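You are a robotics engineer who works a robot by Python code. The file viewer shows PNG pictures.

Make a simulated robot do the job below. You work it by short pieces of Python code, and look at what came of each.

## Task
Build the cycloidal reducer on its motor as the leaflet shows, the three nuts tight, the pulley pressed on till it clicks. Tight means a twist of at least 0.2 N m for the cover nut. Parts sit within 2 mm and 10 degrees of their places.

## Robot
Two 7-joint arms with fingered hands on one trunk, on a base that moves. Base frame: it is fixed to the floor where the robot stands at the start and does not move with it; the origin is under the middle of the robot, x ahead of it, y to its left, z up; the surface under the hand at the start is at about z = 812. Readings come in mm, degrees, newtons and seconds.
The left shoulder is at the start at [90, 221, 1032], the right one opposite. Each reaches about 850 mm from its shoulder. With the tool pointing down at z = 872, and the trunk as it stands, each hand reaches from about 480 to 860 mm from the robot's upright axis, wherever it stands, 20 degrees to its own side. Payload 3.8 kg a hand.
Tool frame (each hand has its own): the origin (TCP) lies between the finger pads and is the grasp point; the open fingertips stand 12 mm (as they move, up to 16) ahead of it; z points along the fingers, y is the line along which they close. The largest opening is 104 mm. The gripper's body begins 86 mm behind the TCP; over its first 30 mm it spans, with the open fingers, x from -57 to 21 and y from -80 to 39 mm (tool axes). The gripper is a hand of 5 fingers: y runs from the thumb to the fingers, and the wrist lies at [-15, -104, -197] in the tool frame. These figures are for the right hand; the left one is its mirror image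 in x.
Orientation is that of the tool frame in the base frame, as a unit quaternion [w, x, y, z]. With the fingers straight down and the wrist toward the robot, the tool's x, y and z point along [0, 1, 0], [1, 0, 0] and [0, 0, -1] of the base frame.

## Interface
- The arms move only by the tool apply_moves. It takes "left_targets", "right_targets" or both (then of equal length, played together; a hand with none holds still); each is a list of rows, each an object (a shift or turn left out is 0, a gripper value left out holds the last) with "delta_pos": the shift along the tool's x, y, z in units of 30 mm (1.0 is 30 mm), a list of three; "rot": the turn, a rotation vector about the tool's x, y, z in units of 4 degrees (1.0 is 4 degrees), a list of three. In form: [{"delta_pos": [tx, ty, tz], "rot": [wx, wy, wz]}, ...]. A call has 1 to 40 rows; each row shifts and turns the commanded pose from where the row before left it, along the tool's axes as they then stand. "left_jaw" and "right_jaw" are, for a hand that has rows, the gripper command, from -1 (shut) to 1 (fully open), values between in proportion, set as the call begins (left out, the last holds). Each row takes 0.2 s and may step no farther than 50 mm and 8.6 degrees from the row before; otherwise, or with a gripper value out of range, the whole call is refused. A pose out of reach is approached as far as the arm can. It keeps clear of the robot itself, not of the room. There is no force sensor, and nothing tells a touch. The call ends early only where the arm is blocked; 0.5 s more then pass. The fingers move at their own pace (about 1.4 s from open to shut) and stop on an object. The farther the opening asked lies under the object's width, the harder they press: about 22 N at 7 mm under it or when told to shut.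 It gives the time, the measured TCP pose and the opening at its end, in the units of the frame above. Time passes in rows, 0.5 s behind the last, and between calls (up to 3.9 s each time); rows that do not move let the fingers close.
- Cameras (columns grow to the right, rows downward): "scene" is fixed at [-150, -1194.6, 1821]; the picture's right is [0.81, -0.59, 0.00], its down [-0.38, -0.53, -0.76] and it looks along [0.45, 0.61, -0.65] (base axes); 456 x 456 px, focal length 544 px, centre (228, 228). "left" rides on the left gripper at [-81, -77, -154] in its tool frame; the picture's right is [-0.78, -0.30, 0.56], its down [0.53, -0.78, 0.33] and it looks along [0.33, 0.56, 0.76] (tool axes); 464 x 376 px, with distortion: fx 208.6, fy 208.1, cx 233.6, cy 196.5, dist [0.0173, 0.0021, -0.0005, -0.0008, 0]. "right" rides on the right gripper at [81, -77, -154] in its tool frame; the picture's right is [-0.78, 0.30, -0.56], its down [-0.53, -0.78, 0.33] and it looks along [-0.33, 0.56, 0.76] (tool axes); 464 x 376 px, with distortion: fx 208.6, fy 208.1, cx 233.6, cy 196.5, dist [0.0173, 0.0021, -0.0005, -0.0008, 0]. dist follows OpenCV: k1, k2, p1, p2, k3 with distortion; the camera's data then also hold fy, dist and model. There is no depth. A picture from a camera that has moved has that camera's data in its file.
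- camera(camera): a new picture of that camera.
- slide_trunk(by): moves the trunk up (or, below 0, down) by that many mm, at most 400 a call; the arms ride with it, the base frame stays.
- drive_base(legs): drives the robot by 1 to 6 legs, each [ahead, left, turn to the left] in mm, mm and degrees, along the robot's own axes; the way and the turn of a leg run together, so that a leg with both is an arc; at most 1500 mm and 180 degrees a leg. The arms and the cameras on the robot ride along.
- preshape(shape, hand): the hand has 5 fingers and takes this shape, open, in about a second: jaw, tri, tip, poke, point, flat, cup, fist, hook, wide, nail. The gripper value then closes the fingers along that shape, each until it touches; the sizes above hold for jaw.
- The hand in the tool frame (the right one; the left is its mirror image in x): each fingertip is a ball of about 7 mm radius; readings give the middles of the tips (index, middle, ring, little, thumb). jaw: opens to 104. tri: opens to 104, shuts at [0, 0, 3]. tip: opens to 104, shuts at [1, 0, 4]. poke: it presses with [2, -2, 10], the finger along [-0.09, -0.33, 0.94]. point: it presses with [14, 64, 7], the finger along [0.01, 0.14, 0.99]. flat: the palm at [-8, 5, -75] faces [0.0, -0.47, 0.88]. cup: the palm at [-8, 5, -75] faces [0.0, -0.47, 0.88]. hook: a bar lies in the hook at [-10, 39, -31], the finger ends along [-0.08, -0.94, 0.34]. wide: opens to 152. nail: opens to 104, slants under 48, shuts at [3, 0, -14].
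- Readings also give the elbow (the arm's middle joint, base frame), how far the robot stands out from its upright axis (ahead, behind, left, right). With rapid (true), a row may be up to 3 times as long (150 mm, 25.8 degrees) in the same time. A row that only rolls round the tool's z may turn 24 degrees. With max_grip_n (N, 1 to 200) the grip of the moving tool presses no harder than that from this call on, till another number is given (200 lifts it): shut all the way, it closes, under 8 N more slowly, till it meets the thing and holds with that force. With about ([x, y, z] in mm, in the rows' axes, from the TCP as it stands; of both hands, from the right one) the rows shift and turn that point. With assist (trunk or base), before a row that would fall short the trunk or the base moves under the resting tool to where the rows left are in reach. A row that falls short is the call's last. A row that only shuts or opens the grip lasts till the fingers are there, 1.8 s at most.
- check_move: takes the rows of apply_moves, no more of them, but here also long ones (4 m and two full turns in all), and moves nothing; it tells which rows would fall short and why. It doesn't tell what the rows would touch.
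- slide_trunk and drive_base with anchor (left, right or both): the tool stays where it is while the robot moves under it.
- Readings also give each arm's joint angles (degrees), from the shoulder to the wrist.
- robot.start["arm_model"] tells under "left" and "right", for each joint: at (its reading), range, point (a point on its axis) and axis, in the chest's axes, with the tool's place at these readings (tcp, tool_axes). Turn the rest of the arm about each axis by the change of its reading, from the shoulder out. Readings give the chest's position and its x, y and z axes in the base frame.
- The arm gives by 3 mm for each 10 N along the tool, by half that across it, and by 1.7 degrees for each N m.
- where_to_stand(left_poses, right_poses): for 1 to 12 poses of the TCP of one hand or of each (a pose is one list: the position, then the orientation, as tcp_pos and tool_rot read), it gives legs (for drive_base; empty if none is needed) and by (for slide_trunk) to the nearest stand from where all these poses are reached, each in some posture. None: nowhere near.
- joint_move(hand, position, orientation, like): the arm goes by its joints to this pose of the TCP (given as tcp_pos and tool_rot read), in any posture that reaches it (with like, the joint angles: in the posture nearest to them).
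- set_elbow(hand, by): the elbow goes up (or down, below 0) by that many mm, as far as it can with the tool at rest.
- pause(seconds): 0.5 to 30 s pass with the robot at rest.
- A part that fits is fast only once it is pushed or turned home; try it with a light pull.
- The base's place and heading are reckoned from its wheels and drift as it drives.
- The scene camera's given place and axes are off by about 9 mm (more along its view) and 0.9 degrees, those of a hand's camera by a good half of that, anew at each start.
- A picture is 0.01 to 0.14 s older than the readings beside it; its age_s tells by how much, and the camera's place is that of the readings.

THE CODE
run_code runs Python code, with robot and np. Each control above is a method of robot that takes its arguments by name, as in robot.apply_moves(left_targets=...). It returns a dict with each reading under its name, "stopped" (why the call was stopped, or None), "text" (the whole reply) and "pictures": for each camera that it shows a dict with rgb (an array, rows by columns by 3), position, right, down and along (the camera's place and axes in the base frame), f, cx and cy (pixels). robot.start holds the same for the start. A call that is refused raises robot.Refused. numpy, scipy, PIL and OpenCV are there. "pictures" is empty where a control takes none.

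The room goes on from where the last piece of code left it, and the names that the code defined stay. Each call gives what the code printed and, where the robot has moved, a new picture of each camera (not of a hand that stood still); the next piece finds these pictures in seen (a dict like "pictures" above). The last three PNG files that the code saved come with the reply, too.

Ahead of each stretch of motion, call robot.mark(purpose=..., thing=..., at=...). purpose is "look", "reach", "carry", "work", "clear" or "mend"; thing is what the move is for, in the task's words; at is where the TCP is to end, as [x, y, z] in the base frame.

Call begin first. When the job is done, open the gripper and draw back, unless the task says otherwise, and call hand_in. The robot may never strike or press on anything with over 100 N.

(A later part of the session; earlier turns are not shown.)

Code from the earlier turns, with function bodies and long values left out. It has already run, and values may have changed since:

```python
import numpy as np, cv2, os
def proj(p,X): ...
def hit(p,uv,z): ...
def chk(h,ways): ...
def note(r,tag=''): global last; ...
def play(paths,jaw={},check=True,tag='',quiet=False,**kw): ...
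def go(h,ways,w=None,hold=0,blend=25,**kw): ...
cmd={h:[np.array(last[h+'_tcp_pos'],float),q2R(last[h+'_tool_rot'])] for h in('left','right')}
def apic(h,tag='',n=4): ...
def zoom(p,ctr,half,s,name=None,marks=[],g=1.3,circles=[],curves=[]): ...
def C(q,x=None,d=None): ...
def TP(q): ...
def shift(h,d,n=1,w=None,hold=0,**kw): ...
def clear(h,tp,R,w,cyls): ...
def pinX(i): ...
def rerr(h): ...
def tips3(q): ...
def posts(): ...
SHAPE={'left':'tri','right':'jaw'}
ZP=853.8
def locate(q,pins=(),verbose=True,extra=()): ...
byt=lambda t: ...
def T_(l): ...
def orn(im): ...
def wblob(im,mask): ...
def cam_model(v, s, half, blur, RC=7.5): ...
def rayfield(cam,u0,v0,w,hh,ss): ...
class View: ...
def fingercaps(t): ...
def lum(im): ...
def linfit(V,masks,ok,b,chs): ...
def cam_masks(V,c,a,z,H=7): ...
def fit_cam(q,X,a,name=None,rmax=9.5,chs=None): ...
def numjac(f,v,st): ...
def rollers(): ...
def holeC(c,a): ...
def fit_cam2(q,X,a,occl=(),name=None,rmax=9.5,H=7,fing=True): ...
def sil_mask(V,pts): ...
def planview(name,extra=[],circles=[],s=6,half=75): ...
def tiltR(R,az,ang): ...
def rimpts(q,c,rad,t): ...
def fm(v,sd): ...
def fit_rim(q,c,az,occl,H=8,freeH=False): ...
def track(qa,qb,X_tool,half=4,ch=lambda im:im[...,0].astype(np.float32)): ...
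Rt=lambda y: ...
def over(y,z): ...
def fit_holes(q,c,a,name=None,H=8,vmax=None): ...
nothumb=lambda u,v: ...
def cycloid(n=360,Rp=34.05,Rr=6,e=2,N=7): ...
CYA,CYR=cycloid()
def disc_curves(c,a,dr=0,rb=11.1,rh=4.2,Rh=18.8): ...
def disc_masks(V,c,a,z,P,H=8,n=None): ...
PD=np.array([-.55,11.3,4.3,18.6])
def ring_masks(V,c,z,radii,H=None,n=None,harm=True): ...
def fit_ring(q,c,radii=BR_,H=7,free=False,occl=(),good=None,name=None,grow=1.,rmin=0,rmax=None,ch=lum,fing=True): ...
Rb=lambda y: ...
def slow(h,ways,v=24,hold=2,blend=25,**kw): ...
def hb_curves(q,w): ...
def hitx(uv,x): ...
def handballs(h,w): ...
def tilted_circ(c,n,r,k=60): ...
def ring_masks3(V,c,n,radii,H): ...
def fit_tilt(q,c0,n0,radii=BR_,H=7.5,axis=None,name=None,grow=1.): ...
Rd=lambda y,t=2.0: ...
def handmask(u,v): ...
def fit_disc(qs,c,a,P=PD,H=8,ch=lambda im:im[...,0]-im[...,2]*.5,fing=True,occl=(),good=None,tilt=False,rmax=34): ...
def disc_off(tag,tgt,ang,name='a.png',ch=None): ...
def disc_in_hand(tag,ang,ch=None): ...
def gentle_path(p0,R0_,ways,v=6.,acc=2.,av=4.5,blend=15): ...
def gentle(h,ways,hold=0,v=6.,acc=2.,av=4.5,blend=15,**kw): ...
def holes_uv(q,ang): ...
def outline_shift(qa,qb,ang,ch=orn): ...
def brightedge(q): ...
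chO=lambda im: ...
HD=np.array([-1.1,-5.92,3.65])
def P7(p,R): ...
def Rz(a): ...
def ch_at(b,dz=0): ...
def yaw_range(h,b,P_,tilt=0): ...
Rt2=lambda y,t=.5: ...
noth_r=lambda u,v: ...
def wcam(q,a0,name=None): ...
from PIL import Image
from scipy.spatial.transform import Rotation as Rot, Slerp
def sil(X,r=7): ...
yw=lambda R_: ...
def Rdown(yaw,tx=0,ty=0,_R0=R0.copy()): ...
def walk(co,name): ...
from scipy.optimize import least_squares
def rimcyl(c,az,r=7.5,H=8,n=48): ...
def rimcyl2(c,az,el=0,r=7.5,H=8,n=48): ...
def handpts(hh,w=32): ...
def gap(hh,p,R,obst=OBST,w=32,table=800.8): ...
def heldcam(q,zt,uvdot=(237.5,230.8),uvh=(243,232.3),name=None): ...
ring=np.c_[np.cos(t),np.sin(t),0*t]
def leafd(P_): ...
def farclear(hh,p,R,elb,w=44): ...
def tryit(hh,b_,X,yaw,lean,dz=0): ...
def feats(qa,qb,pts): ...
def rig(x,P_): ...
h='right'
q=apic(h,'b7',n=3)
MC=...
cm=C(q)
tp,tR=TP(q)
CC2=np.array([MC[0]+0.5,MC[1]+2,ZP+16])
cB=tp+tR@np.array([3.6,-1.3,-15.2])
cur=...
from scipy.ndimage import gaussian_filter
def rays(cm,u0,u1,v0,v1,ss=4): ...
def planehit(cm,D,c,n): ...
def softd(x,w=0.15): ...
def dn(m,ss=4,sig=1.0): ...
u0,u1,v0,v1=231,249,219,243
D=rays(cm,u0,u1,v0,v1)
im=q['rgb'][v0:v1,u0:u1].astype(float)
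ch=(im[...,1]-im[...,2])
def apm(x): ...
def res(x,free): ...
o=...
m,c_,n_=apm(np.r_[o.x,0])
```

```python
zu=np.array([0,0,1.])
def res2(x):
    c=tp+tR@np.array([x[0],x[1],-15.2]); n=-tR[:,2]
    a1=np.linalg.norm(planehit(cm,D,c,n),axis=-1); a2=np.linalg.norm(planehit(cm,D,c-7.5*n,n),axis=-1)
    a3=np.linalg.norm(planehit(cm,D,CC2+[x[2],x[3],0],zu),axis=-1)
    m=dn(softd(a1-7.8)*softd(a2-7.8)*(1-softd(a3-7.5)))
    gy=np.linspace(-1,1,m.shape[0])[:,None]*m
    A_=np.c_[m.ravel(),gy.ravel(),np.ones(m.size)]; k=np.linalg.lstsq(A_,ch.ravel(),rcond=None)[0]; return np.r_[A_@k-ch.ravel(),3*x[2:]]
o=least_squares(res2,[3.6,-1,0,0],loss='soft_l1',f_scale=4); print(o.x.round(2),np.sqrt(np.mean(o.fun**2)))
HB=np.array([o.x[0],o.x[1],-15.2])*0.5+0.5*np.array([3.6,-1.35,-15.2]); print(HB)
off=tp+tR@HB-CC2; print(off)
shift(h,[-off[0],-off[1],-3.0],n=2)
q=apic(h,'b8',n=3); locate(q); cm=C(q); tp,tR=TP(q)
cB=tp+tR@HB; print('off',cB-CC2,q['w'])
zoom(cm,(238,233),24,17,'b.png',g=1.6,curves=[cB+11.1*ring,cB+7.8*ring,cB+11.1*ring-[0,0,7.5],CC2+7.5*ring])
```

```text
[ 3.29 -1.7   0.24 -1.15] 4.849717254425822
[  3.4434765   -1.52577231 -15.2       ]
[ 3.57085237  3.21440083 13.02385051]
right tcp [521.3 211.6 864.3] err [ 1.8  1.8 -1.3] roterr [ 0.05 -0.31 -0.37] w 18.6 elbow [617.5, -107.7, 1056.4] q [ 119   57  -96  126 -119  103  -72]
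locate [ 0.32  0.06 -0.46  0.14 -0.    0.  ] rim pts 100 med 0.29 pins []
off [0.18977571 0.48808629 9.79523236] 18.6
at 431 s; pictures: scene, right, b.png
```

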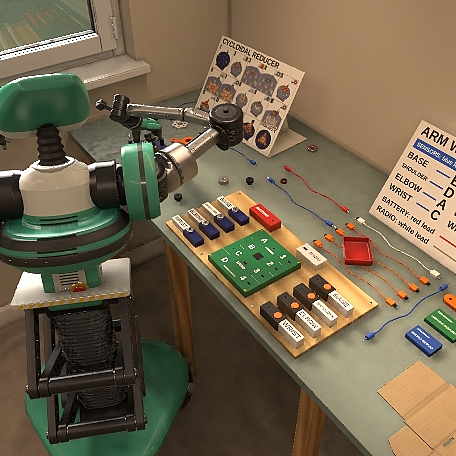

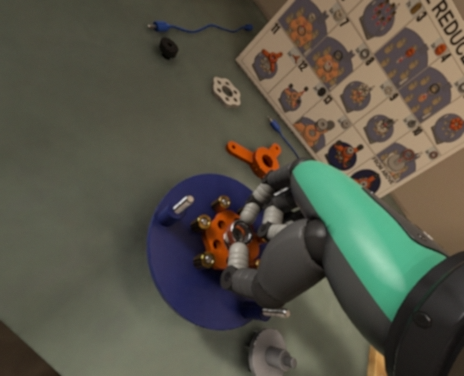

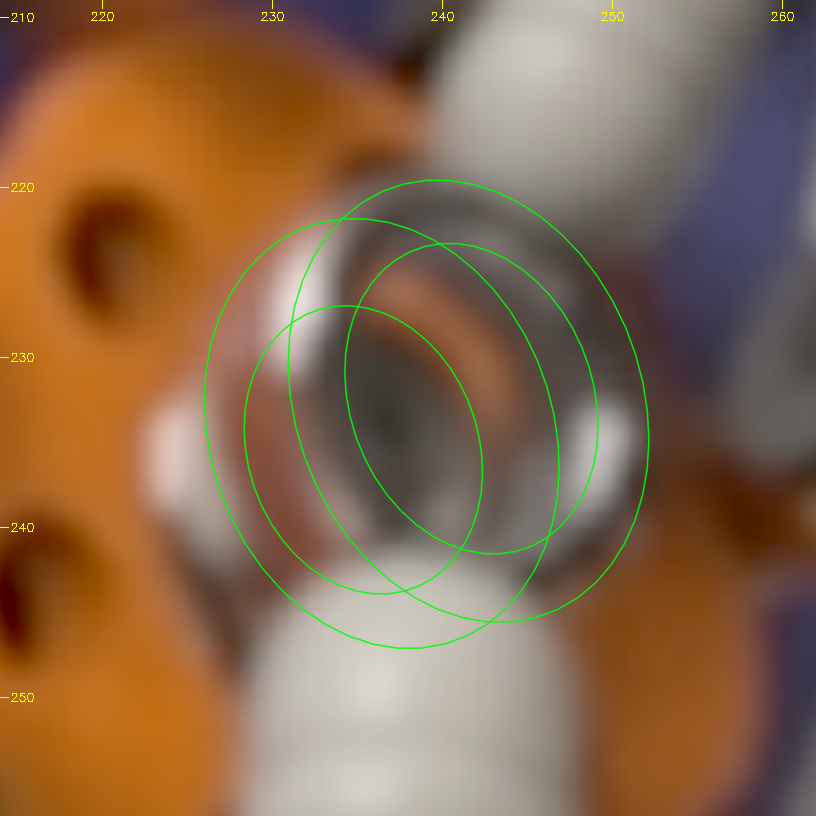

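```python
pc,Rc=cmd[h]
play({h:[(pc+[-0.6,-0.5,z],Rc) for z in (-1.0,-2.6,-4.2)]})
q=apic(h,'b9',n=3); locate(q); cm=C(q); tp,tR=TP(q)
cB=tp+tR@HB; print('off',cB-CC2,q['w'],q['tips'][[0,4]].tolist())
zoom(cm,(238,233),24,17,'b.png',g=1.6,curves=[cB+11.1*ring,cB+7.8*ring,cB+11.1*ring-[0,0,7.5],CC2+7.5*ring])
zoom(cm,(238,233),24,17,'a.png',g=1.6)
```

```text
right tcp [521.9 209.4 860.8] err [ 3.   0.1 -0.6] roterr [ 0.05 -0.31 -0.37] w 18.8 elbow [617.5, -105.0, 1057.8] q [ 118   58  -96  126 -119  102  -72]
locate [-0.4   0.25 -0.72  0.16  0.03 -0.  ] rim pts 102 med 0.25 pins []
off [ 0.41793899 -1.03210243  5.71813583] 18.8 [[2.4, 15.1, -14.2], [1.9, -19.1, -14.9]]
at 432 s; pictures: scene, right, b.png, a.png
```

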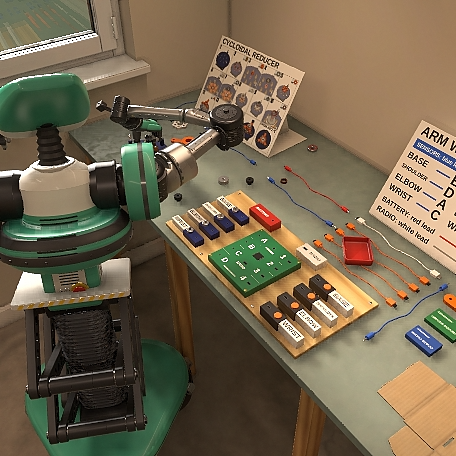

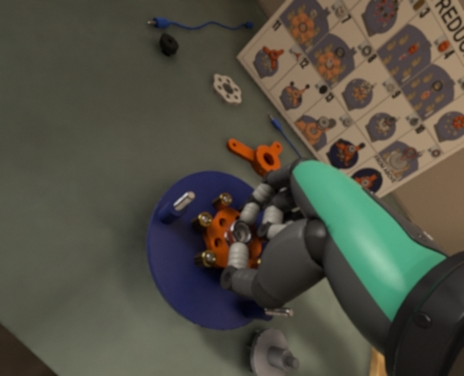

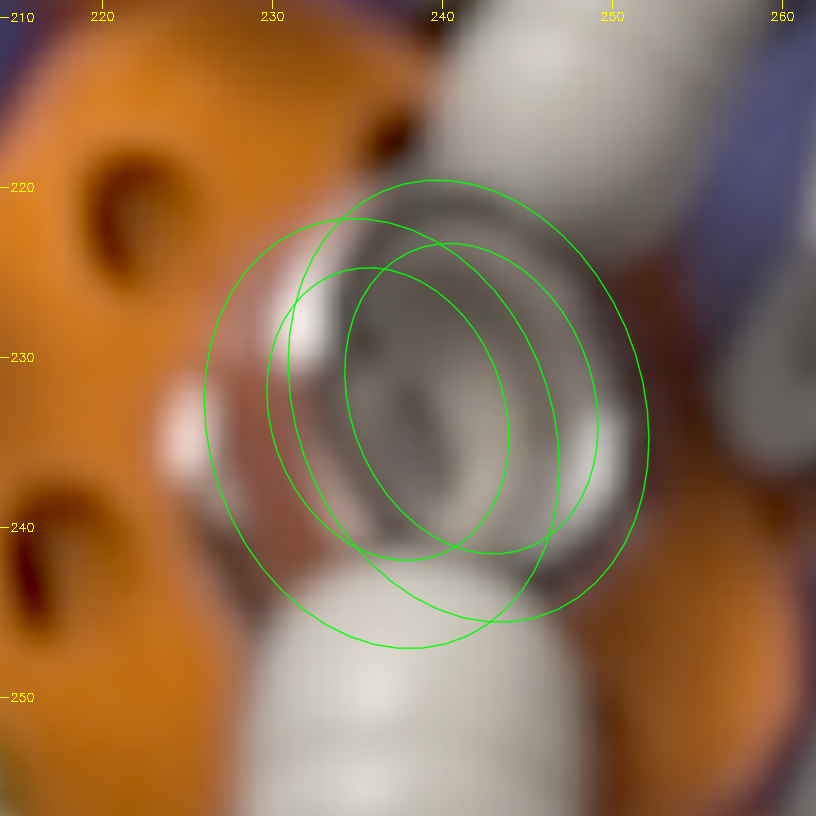

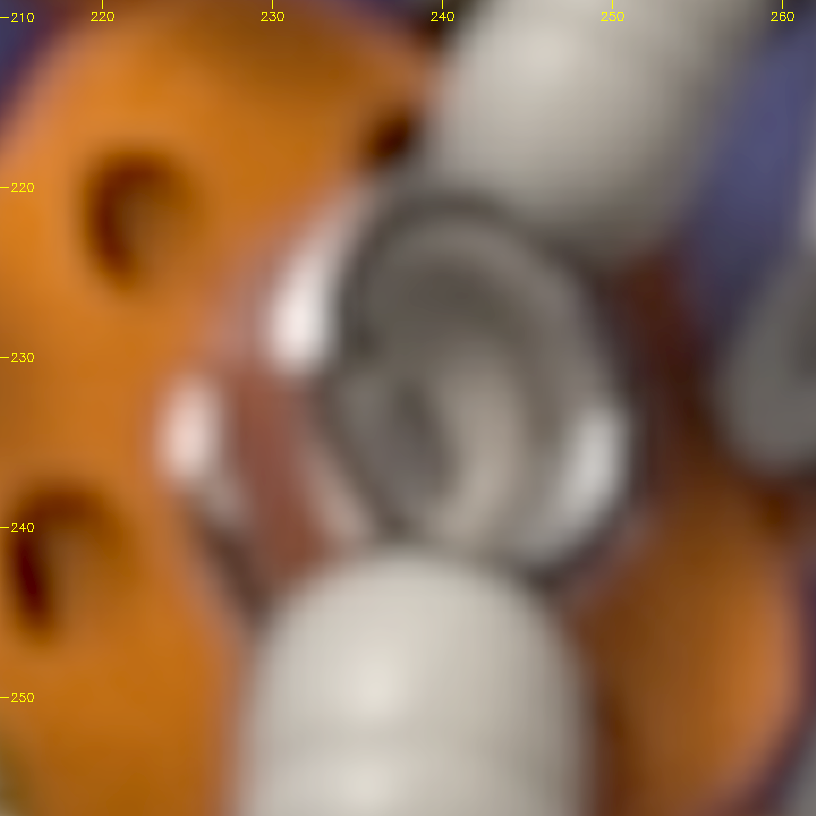

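```python
shift(h,[-0.2,0.5,-2.2],n=1)
robot.mark(purpose='clear',thing='second grey bearing',at=[522,211,890])
pc,Rc=cmd[h]
play({h:[(pc,Rc),(pc,Rc),(pc+[0,0,1.5],Rc),(pc+[0,0,8],Rc),(pc+[0,0,18],Rc),(pc+[0,0,28],Rc)]},jaw={h:31})
q=apic(h,'b10',n=6); locate(q); cm=C(q); tp,tR=TP(q)
cB=CC2-[0,0,0.5]
zoom(cm,proj(cm,CC2),24,17,'b.png',g=1.4,curves=[cB+11.1*ring,CC2+7.5*ring,cB+11.1*ring-[0,0,7.5]])
zoom(cm,proj(cm,CC2),24,17,'a.png',g=1.4)
```

```text
right tcp [520.7 210.6 860.4] err [2.  0.8 1.2] roterr [ 0.3  -0.35 -0.37] w 18.9 elbow [619.0, -105.9, 1057.3] q [ 118   57  -96  126 -119  102  -72]
right tcp [521.4 212.2 886.1] err [ 2.7  2.4 -1.1] roterr [ 0.18 -0.12 -0.3 ] w 32.7 elbow [618.8, -106.4, 1064.2] q [ 120   57  -94  125 -116  105  -74]
locate [-0.3  -1.34 -0.63  0.09  0.    0.  ] rim pts 108 med 0.24 pins []
at 435 s; pictures: scene, right, b.png, a.png
```

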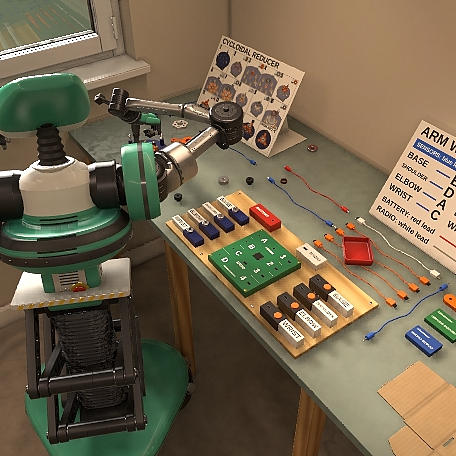

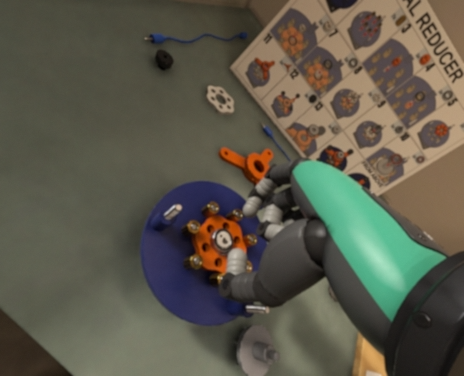

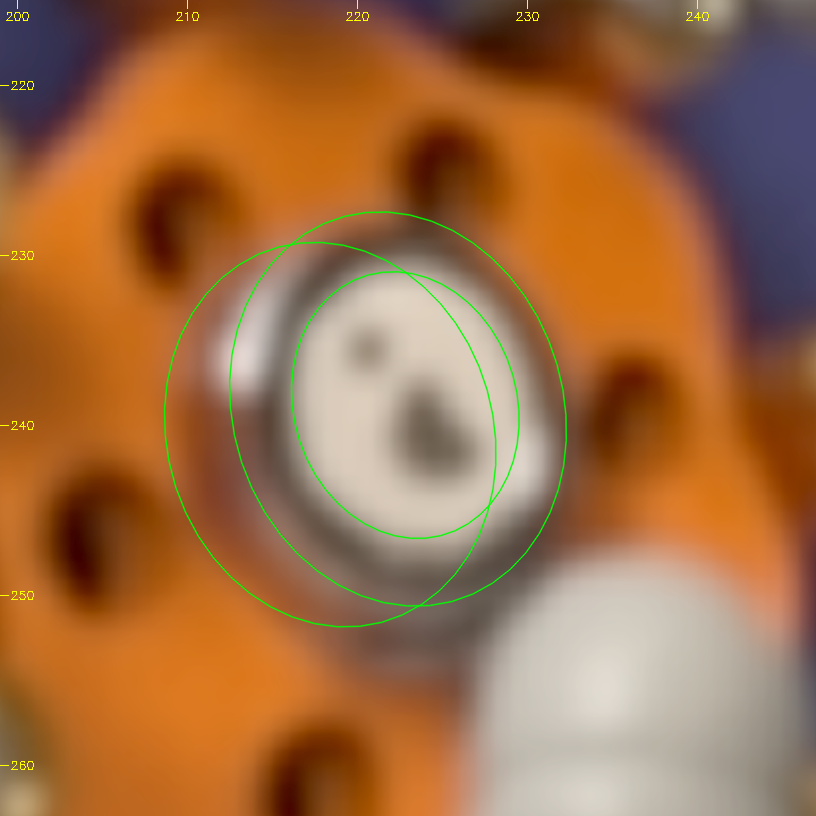

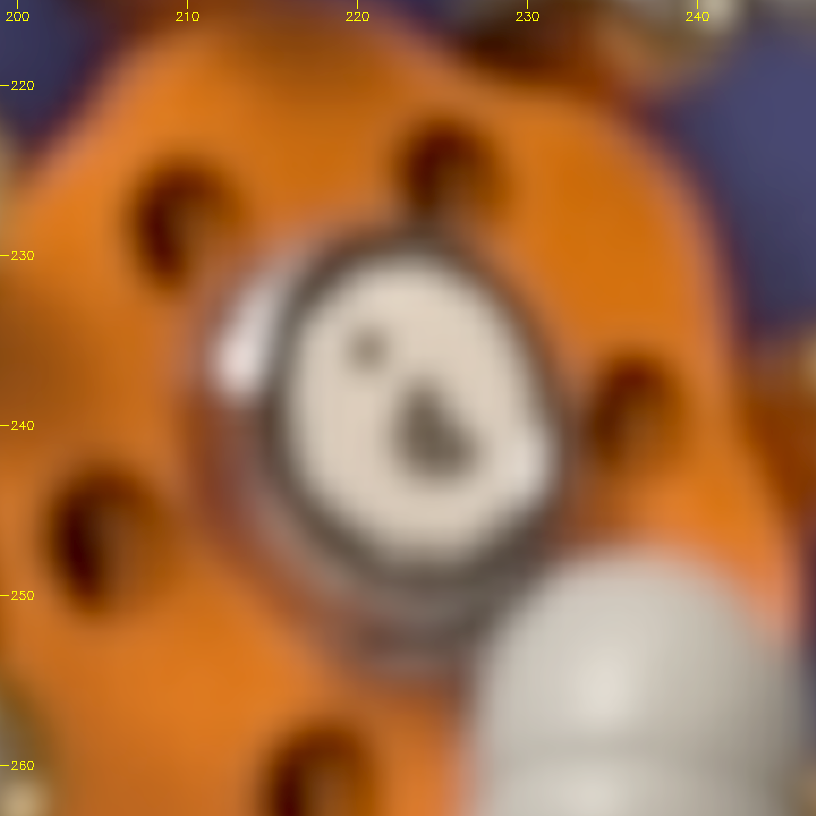

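```python
print(np.shape(CYA),CYA[:3],CYA[-3:],CYR.min(),CYR.max(),CYR[:3],PD)
def wd_in(P2,a,hoff=30,w=0.15):
    r=np.hypot(P2[...,0],P2[...,1]); th=np.degrees(np.arctan2(P2[...,1],P2[...,0]))-a
    m=softd(r-(np.interp(th%60,WA_,WR_)+PD[0]),w)*(1-softd(r-PD[1],w))
    t2=np.radians((th-hoff+30)%60-30)
    return m*(1-softd(np.hypot(r*np.cos(t2)-PD[3],r*np.sin(t2))-PD[2],w))
```

```text
(360,) [-3.14159265 -3.11547092 -3.09011285] [3.06611817 3.09011285 3.11547092] 26.049999999999994 30.049999999999997 [26.05       26.0777333  26.15771348] [-0.55 11.3   4.3  18.6 ]
at 435 s; pictures: none, as the robot has not moved
```

```python
WA_=np.linspace(0,60,121); WR_=np.interp(np.radians(WA_),CYA,CYR); print(WR_[::15])
def wd_curves(c,a,hoff=30):
    th=np.linspace(0,360,241); r=np.interp(th%60,WA_,WR_)+PD[0]; A_=np.radians(th+a)
    cur=[c+np.c_[r*np.cos(A_),r*np.sin(A_),0*r],c+PD[1]*ring]
    for k in range(6): cur.append(c+PD[3]*np.array([np.cos(np.radians(a+hoff+60*k)),np.sin(np.radians(a+hoff+60*k)),0])+PD[2]*ring)
    return cur
def fit_wd(q,c,a,good=None,tilt=False,hoff=30,chf=lambda im:im.min(2),rad=36,sig=None,name=None):
    cm=C(q); U=np.array(proj(cm,np.r_[c+rad*ring,c+rad*ring-[0,0,8]])); u0,v0=np.maximum(U.min(0).astype(int),0); u1,v1=np.minimum(U.max(0).astype(int)+1,[464,376])
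    D=rays(cm,u0,u1,v0,v1,ss=3); y=chf(q['rgb'][v0:v1,u0:u1].astype(float)); sig=sig or (1.0 if q['hand']=='right' else 0.55)
    UU,VV=np.meshgrid(np.arange(u0,u1),np.arange(v0,v1)); ok=np.ones(y.shape,bool) if good is None else good(UU,VV)
    ok&=dn(softd(np.linalg.norm(planehit(cm,D,c-[0,0,3],zu),axis=-1)-rad),3,0.1)>0.5
    def res(x):
        Rm=Rot.from_rotvec(np.radians([x[3],x[4],0]) if tilt else [0,0,0]).as_matrix(); n=Rm[:,2]; c_=c+[x[0],x[1],0]
        ms=[wd_in(planehit(cm,D,c_-z*n,n)@Rm,x[2],hoff,0.25) for z in (0,2.7,5.3,8)]
        top=dn(ms[0],3,sig); side=dn(np.max(ms,0),3,sig)-top
        gu=(UU-UU.mean())/30; gv=(VV-VV.mean())/30
        A_=np.stack([top,top*gu,top*gv,side,side*gu,side*gv,np.ones(top.shape),gu,gv],-1)[ok]; k=np.linalg.lstsq(A_,y[ok],rcond=None)[0]
        return np.r_[A_@k-y[ok],0.01*x[3:]]
    o=least_squares(res,[0,0,a,0,0],x_scale=[1,1,2,3,3],loss='soft_l1',f_scale=8,max_nfev=25,diff_step=None)
    c2=c+[o.x[0],o.x[1],0]
    if name: zoom(cm,proj(cm,c2),int((u1-u0)*0.62)+4,max(2,int(420/((u1-u0)*0.62+4))),name,g=1.2,curves=wd_curves(c2,o.x[2],hoff))
    return c2,o.x[2],o.x[3:],np.sqrt(np.mean(o.fun**2))
X=hit(cm,(220,99),808.7); print(X)
for a0 in (0,20,40):
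    print(fit_wd(q,X,a0))
o=min((fit_wd(q,X,a0) for a0 in (0,20,40)),key=lambda x:x[3]); o=fit_wd(q,o[0],o[1],name='a.png'); WD,WDA=o[0],o[1]; print(o)
SHAPE['right']='tri'
for y in (-60.7,-0.7,59.3):
    R=Rt2(y,1.3); p=np.r_[MC[0],MC[1]+2,883]
    print(y,np.min(clear('right',p,R,50,posts())),np.min(clear('right',p,R,62,posts())))
SHAPE['right']='nail'; print(HD)
```

```text
[26.05       26.74222998 28.38058077 29.63046491 30.05       29.63046491 28.38058077 26.74222998 26.05      ]
[739.80339717 362.32878028 808.7       ]
(array([741.58593093, 362.37245478, 808.7       ]), np.float64(9.361427050825698), array([0., 0.]), np.float64(5.068872384372222))
(array([741.58592991, 362.37245472, 808.7       ]), np.float64(9.361427043675837), array([0., 0.]), np.float64(5.06887236051678))
(array([741.58593429, 362.37245502, 808.7       ]), np.float64(9.361427910992822), array([0., 0.]), np.float64(5.06887246348191))
(array([741.59064231, 362.37392439, 808.7       ]), np.float64(9.358214098062142), array([0., 0.]), np.float64(5.043200892414559))
-60.7 3.627619711513095 -2.3138969722473455
-0.7 5.23441270065006 0.9333543451902173
59.3 6.911243721240631 1.1065068478465356
[-1.1  -5.92  3.65]
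at 435 s; pictures: a.png
```

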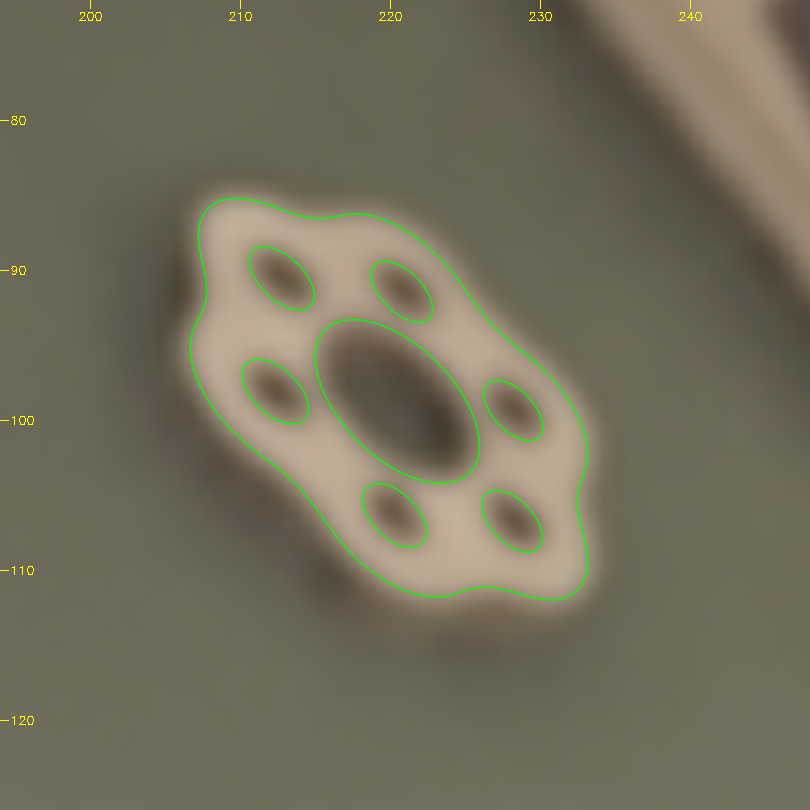

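```python
robot.mark(purpose='reach',thing='white disc',at=[742,362,813])
R=Rt2(9.4,1.3); e=np.array([1.5,1.0,-0.5]); p=WD-R@np.array([-0.3,-1.5,0])-e
pc,Rc=cmd[h]
ways=[(pc+[4,3,24],Rc),(np.array([640,300,900.]),Rt2(14,1.2)),(np.r_[p[:2],850],R)]
print(chk(h,ways+[(np.r_[p[:2],811],R)]).split('\n')[0])
go(h,ways)
r=robot.preshape(shape='tri',hand='right'); note(r); SHAPE['right']='tri'
pc,Rc=cmd[h]
play({h:[(np.r_[p[:2],z],R) for z in (846,838,830,825)]},jaw={h:66})
q=apic(h,'d1',n=4); tp,tR=TP(q)
o=fit_wd(q,WD,WDA,good=handmask,name='a.png'); print(o,'tool',tR.T@(o[0]-tp),tp-cmd[h][0],q['tips'][[0,1,4]].tolist())
```

```text
every row is in reach
right tcp [740.4 362.1 846.2] err [-1.1  0.2 -3.8] roterr [ 0.21  0.18 -0.23] w 32.9 elbow [570.0, 8.4, 1046.8] q [ 112   34  -97   54 -121   80 -102]
right tcp [744.8 363.9 823.5] err [ 3.3  2.  -1.5] roterr [ 0.22  0.02 -0.23] w 69.9 elbow [568.5, 8.8, 1033.8] q [ 110   33  -98   54 -122   78 -101]
(array([741.07313718, 363.2698431 , 808.7       ]), np.float64(9.371742273770504), array([0., 0.]), np.float64(5.0803414199841495)) tool [-0.55384761 -2.92205232 15.36697621] [ 2.03508235  2.25368648 -0.87223692] [[9.0, 40.9, 4.0], [-9.6, 41.1, 3.7], [-0.5, -41.0, 2.6]]
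at 439 s; pictures: scene, right, a.png
```

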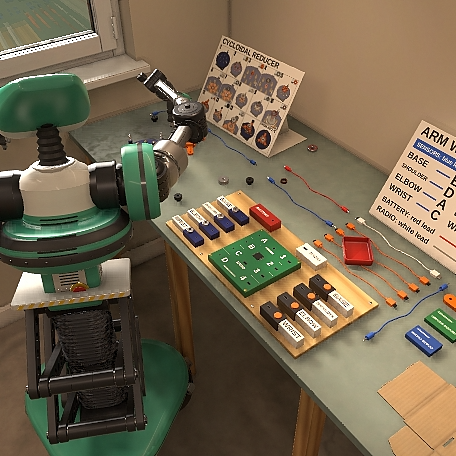

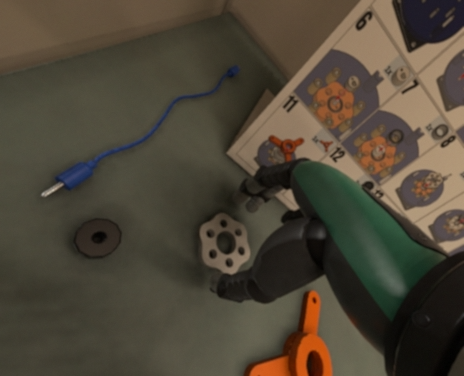

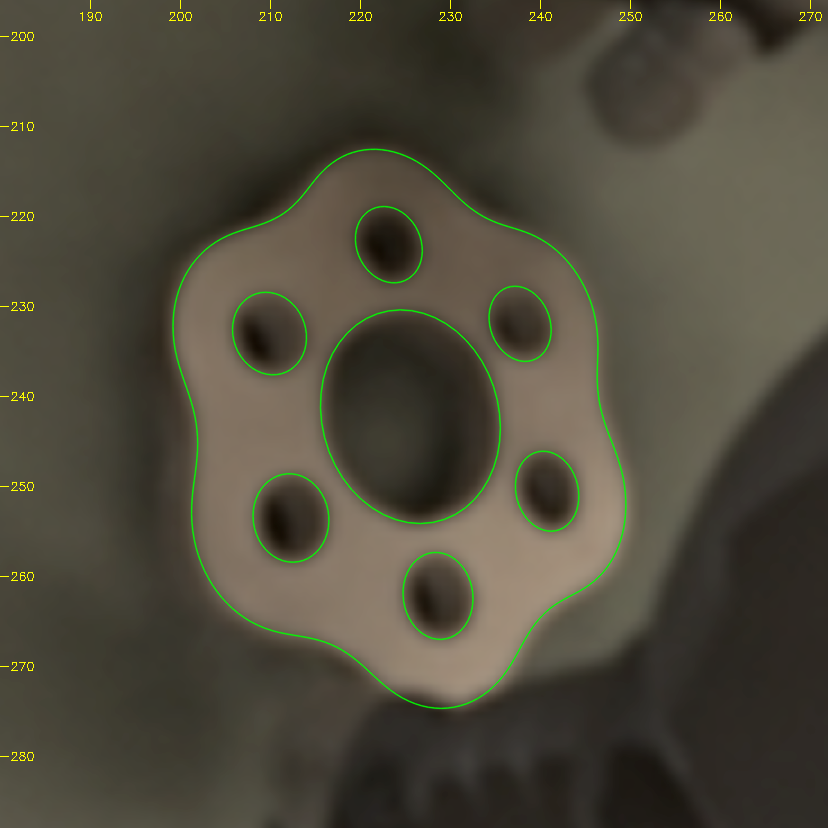

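```python
pc,Rc=cmd[h]; d_=Rc@np.array([0,-0.6,0])
play({h:[(np.r_[(pc+d_)[:2],z],Rc) for z in (820,816,813.5,812.3)]})
q=apic(h,'d2',n=3); tp,tR=TP(q)
o=fit_wd(q,WD,WDA,good=handmask); print(o,'tool',tR.T@(o[0]-tp),tp-cmd[h][0],q['tips'][[0,1,4]].tolist(),np.array(tips3(q))[:,2])
```

```text
right tcp [742.9 361.2 811.3] err [ 2.  -0.6 -1. ] roterr [ 0.22  0.02 -0.23] w 64.7 elbow [569.6, 9.5, 1033.4] q [ 108   33  -98   52 -122   76 -100]
(array([740.51647403, 361.64928917, 808.7       ]), np.float64(9.422803721798608), array([0., 0.]), np.float64(6.8223507618587345)) tool [ 0.30864222 -2.02845282  3.56325787] [ 1.56966525 -0.17257001  0.00225879] [[9.7, 40.4, 4.3], [-9.3, 39.9, 3.8], [-0.5, -41.0, 2.6]] [808.8480125  809.27389608 808.87684659]
at 441 s; pictures: scene, right
```

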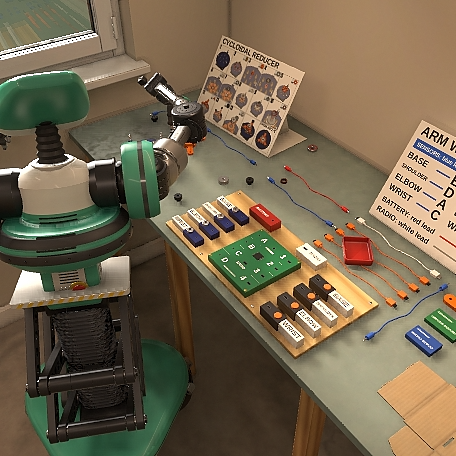

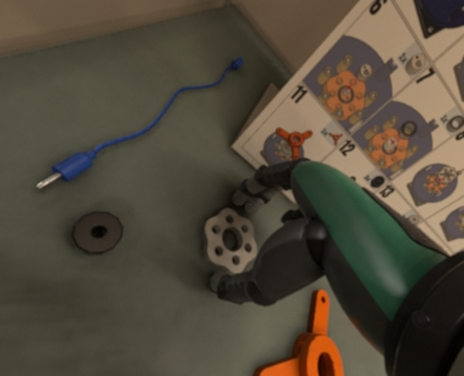

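```python
shift(h,[0,0,-1.6],n=1)
e1=rerr(h)[2]
if e1<0.2:
    shift(h,[0,0,-1.0],n=1)
play({h:[cmd[h]]},jaw={h:0},max_grip_n=5)
q=apic(h,'d3',n=3); tp,tR=TP(q)
o=fit_wd(q,WD+[-4,-1,0],WDA,good=handmask,name='a.png'); HDW=tR.T@(o[0]-tp); print(o,'tool',HDW,tp-cmd[h][0],q['tips'][[0,1,4]].tolist(),np.array(tips3(q))[:,2],q['w'])
robot.mark(purpose='carry',thing='white disc',at=[522,214,884])
pc,Rc=cmd[h]
play({h:[(pc+[0,0,z],Rc) for z in (2,4.5,8,12)]})
q=apic(h,'d4',n=3); tp,tR=TP(q)
o=fit_wd(q,tp+tR@HDW,WDA,good=handmask,tilt=True,name='b.png'); print(o,'tool',tR.T@(o[0]-tp),q['tips'][[0,1,4]].tolist(),q['w'])
```

```text
right tcp [742.7 361.2 811.6] err [ 1.8 -0.6  0.9] roterr [ 0.34  0.52 -0.47] w 67.1 elbow [567.2, 10.6, 1033.9] q [ 108   32  -98   52 -122   75 -100]
right tcp [742.5 363.8 812.6] err [1.6 2.  1.9] roterr [ 0.19  0.34 -0.31] w 48.1 elbow [567.2, 10.6, 1033.9] q [ 108   32  -98   52 -122   75 -100]
(array([735.90028372, 362.65536035, 808.7       ]), np.float64(9.409074989979986), array([0., 0.]), np.float64(6.316985144043325)) tool [ 0.11337617 -6.31799045  3.26061529] [1.17792388 1.70557512 1.35904381] [[8.9, 26.1, 4.1], [-8.8, 26.7, 3.6], [-0.3, -38.7, 2.1]] [808.41592937 808.83487249 809.34860441] 48.1
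right tcp [743.4 363.5 822.4] err [ 2.5  1.7 -0.3] roterr [ 0.21  0.18 -0.23] w 46.6 elbow [567.7, 8.2, 1038.3] q [ 108   33  -98   52 -122   76 -100]
(array([737.89754307, 362.83272249, 819.0790839 ]), np.float64(9.519692630170214), array([ 0.43136868, -3.51440668]), np.float64(6.623128846212443)) tool [ 0.39916858 -5.7267708   3.27367193] [[9.4, 26.1, 3.9], [-8.8, 26.7, 3.6], [-0.8, -37.4, 2.6]] 46.6
at 444 s; pictures: scene, right, a.png, b.png
```

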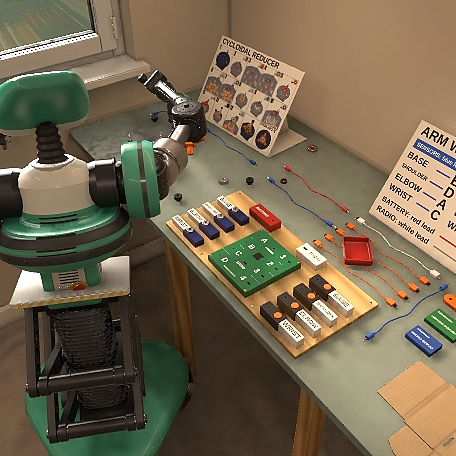

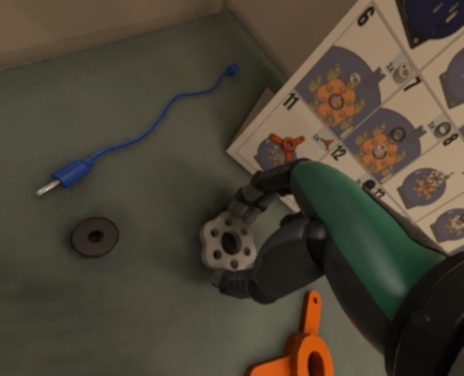

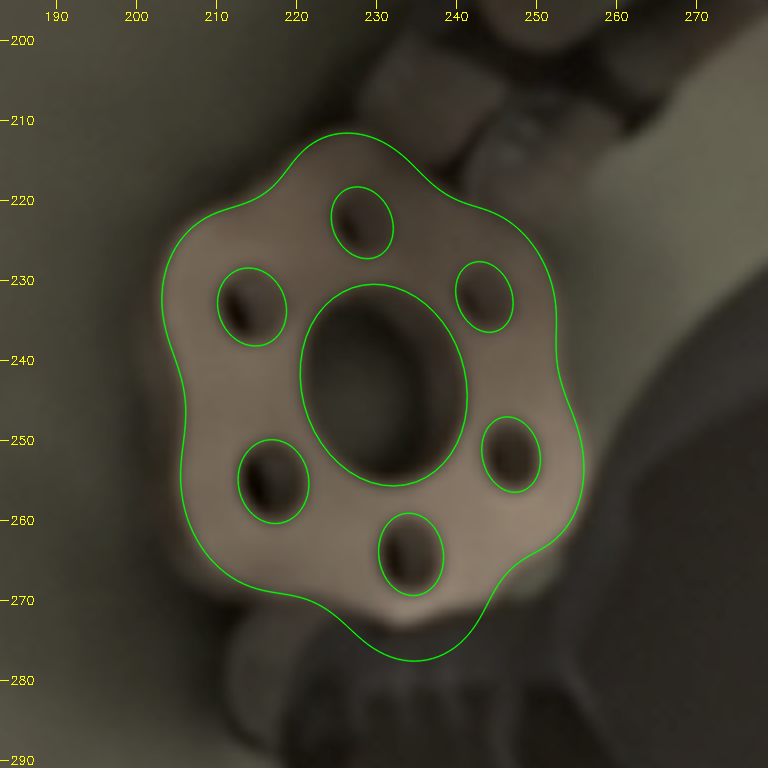

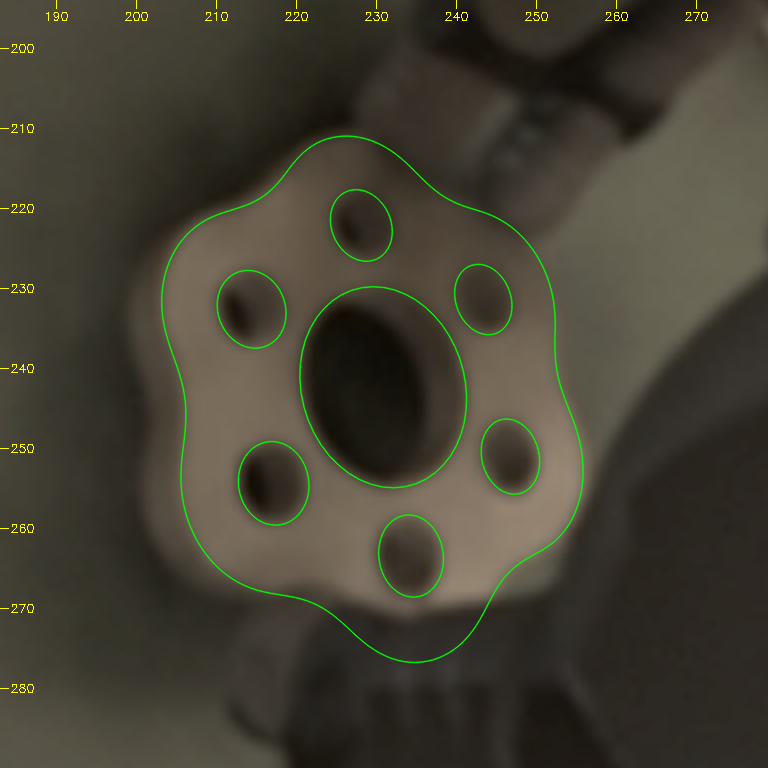

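```python
gm=lambda u,v: handmask(u,v)&~((v>267)&(u>218))
for tg in ('d2','d3','d4'):
    x_=byt(tg); tp,tR=TP(x_); X=tp+tR@(HDW if tg!='d2' else np.array([0.3,-2,3.56]))
    o=fit_wd(x_,X,WDA,good=gm,tilt=True); o2=fit_wd(x_,X,WDA,good=gm); print(tg,(tR.T@(o[0]-tp)).round(2),round(o[1],2),o[2].round(2),round(o[3],2),(tR.T@(o2[0]-tp)).round(2),round(o2[3],2))
```

```text
d2 [ 0.4  -2.08  3.56] 9.16 [-1.87 -1.29] 6.52 [ 0.3  -2.02  3.56] 6.72
d3 [ 0.26 -6.48  3.26] 9.71 [-0.12 -2.76] 6.11 [ 0.13 -6.33  3.26] 6.2
d4 [ 0.4  -5.73  3.27] 9.52 [ 0.43 -3.51] 6.62 [ 0.35 -5.6   3.28] 6.76
at 444 s; pictures: none, as the robot has not moved
```

```python
HDW=np.array([0.35,-5.65,3.4]); DA=-1.0; R=Rt2(DA-0.1,1.3); e=np.array([2.2,1.2,-0.8])
CC2=np.array([MC[0]+0.2,MC[1]+2,ZP+16])
p=CC2+[0,0,8+4.5]-R@HDW-e; print(p)
ways=[(np.array([700,345,848.]),Rt2(7,1.3)),(np.array([610,315,888.]),Rt2(2,1.3)),(np.array([548,258,898.]),R),(p+[0,3,9],R),(p,R)]
path=gentle_path(cmd[h][0],cmd[h][1],ways,11,2,4,20)
def discgap(p_,R_,obst):
    c_=p_+R_@HDW; return min(np.hypot(max(np.linalg.norm(c_[:2]-o_[:2])-r_-30,0),max(c_[2]-8-z_,0)) for o_,r_,z_ in obst)
OBST=[(MC,71,856),(MC,41,871)]+posts()+[(np.array([491,83.]),26,826),(np.array([491,83.]),8,852),(np.array([696.5,229.]),70,812),(np.array([696.5,229.]),25,826),(np.array([668,-28.]),19,816)]
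print(len(path),[(round(float(gap('right',p_+e,R_,w=47,table=700))),round(discgap(p_+e,R_,OBST))) for p_,R_ in path])
print(chk(h,ways).split('\n')[0])
```

```text
[521.0982622  211.74399813 886.62730831]
32 [(46, 39), (45, 36), (44, 34), (43, 31), (41, 28), (39, 28), (39, 29), (38, 31), (35, 34), (33, 38), (33, 42), (35, 46), (38, 51), (41, 55), (45, 51), (46, 44), (39, 36), (32, 29), (26, 25), (23, 24), (23, 21), (20, 14), (14, 13), (12, 14), (12, 14), (9, 14), (3, 13), (2, 13), (5, 12), (6, 9), (3, 5), (1, 3)]
every row is in reach
at 444 s; pictures: scene
```

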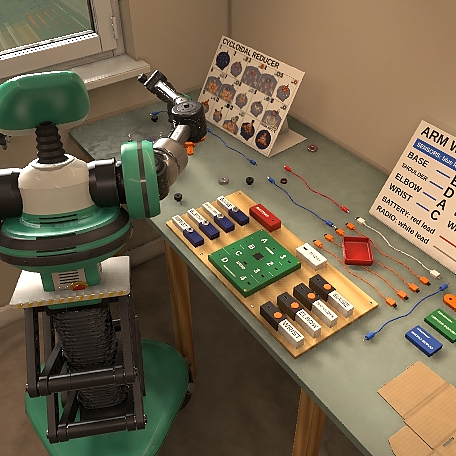

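```python
ways=[(np.array([700,345,850.]),Rt2(7,1.3)),(np.array([610,315,895.]),Rt2(2,1.3)),(np.array([545,255,912.]),R),(p+[0,2,24],R),(p,R)]
path=gentle_path(cmd[h][0],cmd[h][1],ways,11,2,4,14)
print(len(path),[(round(float(gap('right',p_+e,R_,w=47,table=700))),round(discgap(p_+e,R_,OBST))) for p_,R_ in path][-14:])
play({h:path})
q=apic(h,'d5',n=3); locate(q); tp,tR=TP(q); print(q['w'],q['tips'][[0,1,4]].tolist())
o=fit_wd(q,tp+tR@HDW,DA,good=gm,name='a.png'); print(o,'tool',tR.T@(o[0]-tp),'off',o[0]-CC2)
print(fit_wd(q,tp+tR@HDW,DA,good=gm,tilt=True))
```

```text
34 [(33, 32), (30, 26), (26, 24), (25, 26), (21, 25), (18, 20), (10, 18), (8, 18), (11, 21), (13, 22), (9, 15), (7, 9), (3, 5), (1, 3)]
right tcp [522.6 213.  884.1] err [ 1.5  1.3 -2.5] roterr [ 0.09 -0.08 -0.2 ] w 46.6 elbow [588.5, -74.9, 1139.4] q [ 138   45 -117  117 -101  102  -51]
locate [ 0.65 -0.78  0.28  0.38 -0.03  0.  ] rim pts 112 med 0.23 pins []
46.6 [[9.5, 25.5, 4.3], [-8.8, 26.7, 3.6], [-0.8, -37.4, 2.6]]
(array([517.2752804 , 213.38446522, 880.73355405]), np.float64(-1.075537537010729), array([0., 0.]), np.float64(20.49715825412446)) tool [ 0.61842751 -5.44758449  3.40669613] off [-0.45931884 -0.01642521 10.93355405]
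(array([517.03521488, 213.60987767, 880.73355405]), np.float64(-1.1829665683613657), array([-1.23757706, -1.48207086]), np.float64(20.258441157722093))
at 451 s; pictures: scene, right, a.png
```

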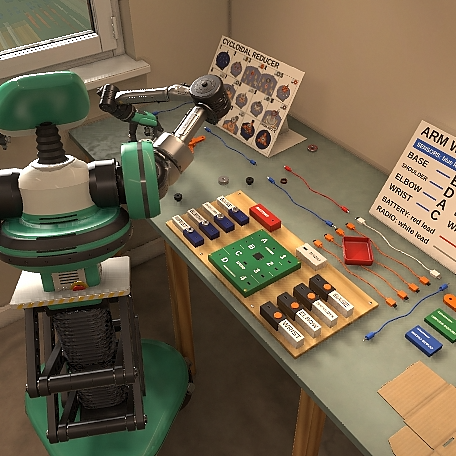

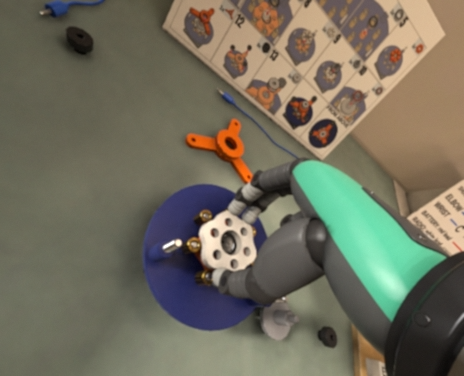

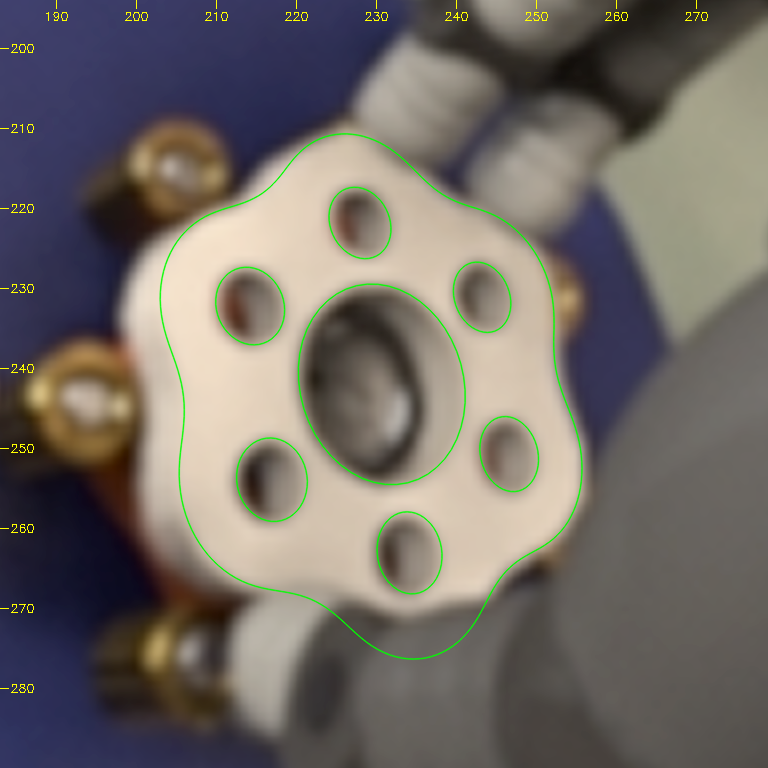

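```python
cm=C(q)
cur=[pinX(i)*[1,1,0]+[0,0,ZP+16]+r_*ring for i in range(7) for r_ in (6,2.7)]+[CC2-[0,0,.5]+11.1*ring]
zoom(cm,(215,245),42,10,'a.png',g=1.3,curves=cur)
for tg in ('b10','b8'):
    x_=byt(tg); locate(x_); c_=C(x_)
zoom(C(byt('b10')),(220,240),42,10,'b.png',g=1.3,curves=cur)
```

```text
locate [-0.3  -1.34 -0.63  0.09  0.    0.  ] rim pts 108 med 0.24 pins []
locate [ 0.32  0.06 -0.46  0.14 -0.    0.  ] rim pts 100 med 0.29 pins []
at 451 s; pictures: a.png, b.png
```

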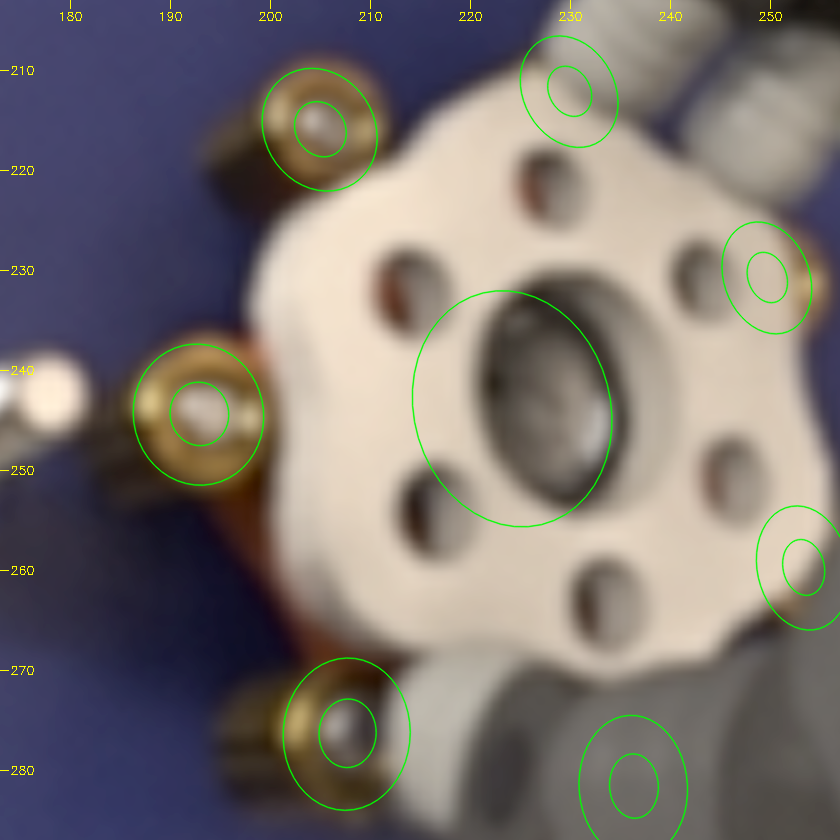

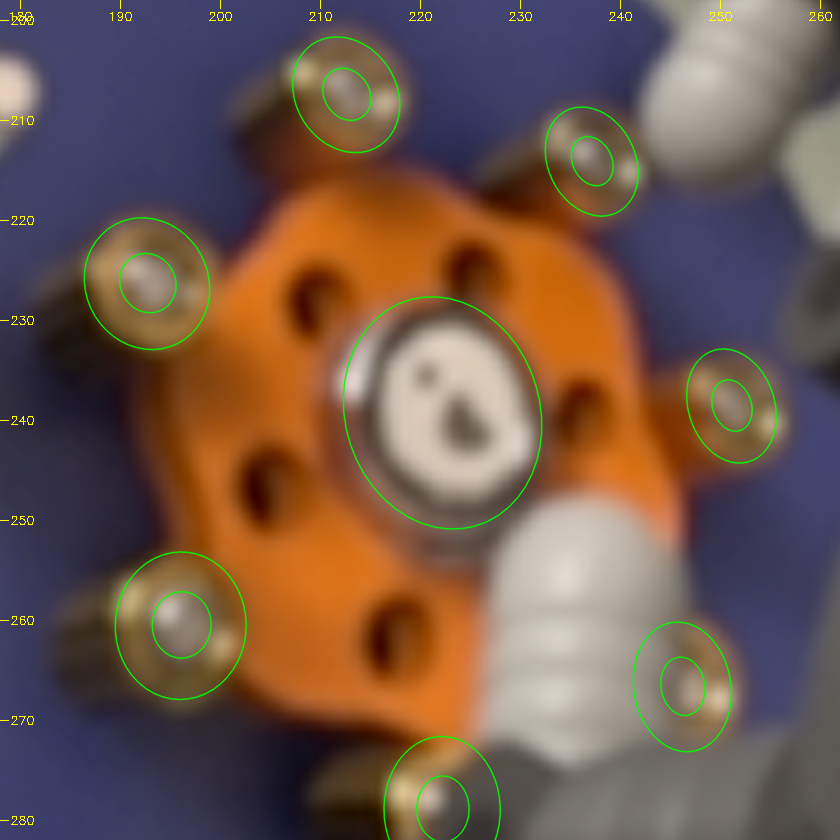

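```python
pc,Rc=cmd[h]
play({h:[(pc+[0.9,0.15,z],Rc) for z in (-1.0,-2.2)]})
q=apic(h,'d6',n=3); locate(q); tp,tR=TP(q); print(q['w']); cm=C(q)
o=fit_wd(q,tp+tR@HDW,DA,good=gm); print(o,'tool',tR.T@(o[0]-tp),'off',o[0]-CC2, 'off(held)',tp+tR@HDW-CC2)
zoom(cm,(222,245),42,10,'a.png',g=1.3,curves=cur+wd_curves(o[0]-[0,0,8],o[1])[:2])
```

```text
right tcp [524.2 214.3 883.9] err [ 2.2  2.4 -0.5] roterr [ 0.01  0.   -0.2 ] w 46.6 elbow [590.8, -76.4, 1137.7] q [ 138   45 -117  117 -101  102  -51]
locate [ 0.85 -1.23 -0.62  0.39 -0.    0.  ] rim pts 111 med 0.26 pins []
46.6
(array([518.39925291, 213.67033052, 879.77835397]), np.float64(-0.8983377538508261), array([0., 0.]), np.float64(21.068596986279623)) tool [ 0.64350511 -5.48467419  3.40566888] off [0.66465368 0.26944009 9.97835397] off(held) [ 0.49312702 -0.02054027  9.97835397]
at 452 s; pictures: scene, a.png
```

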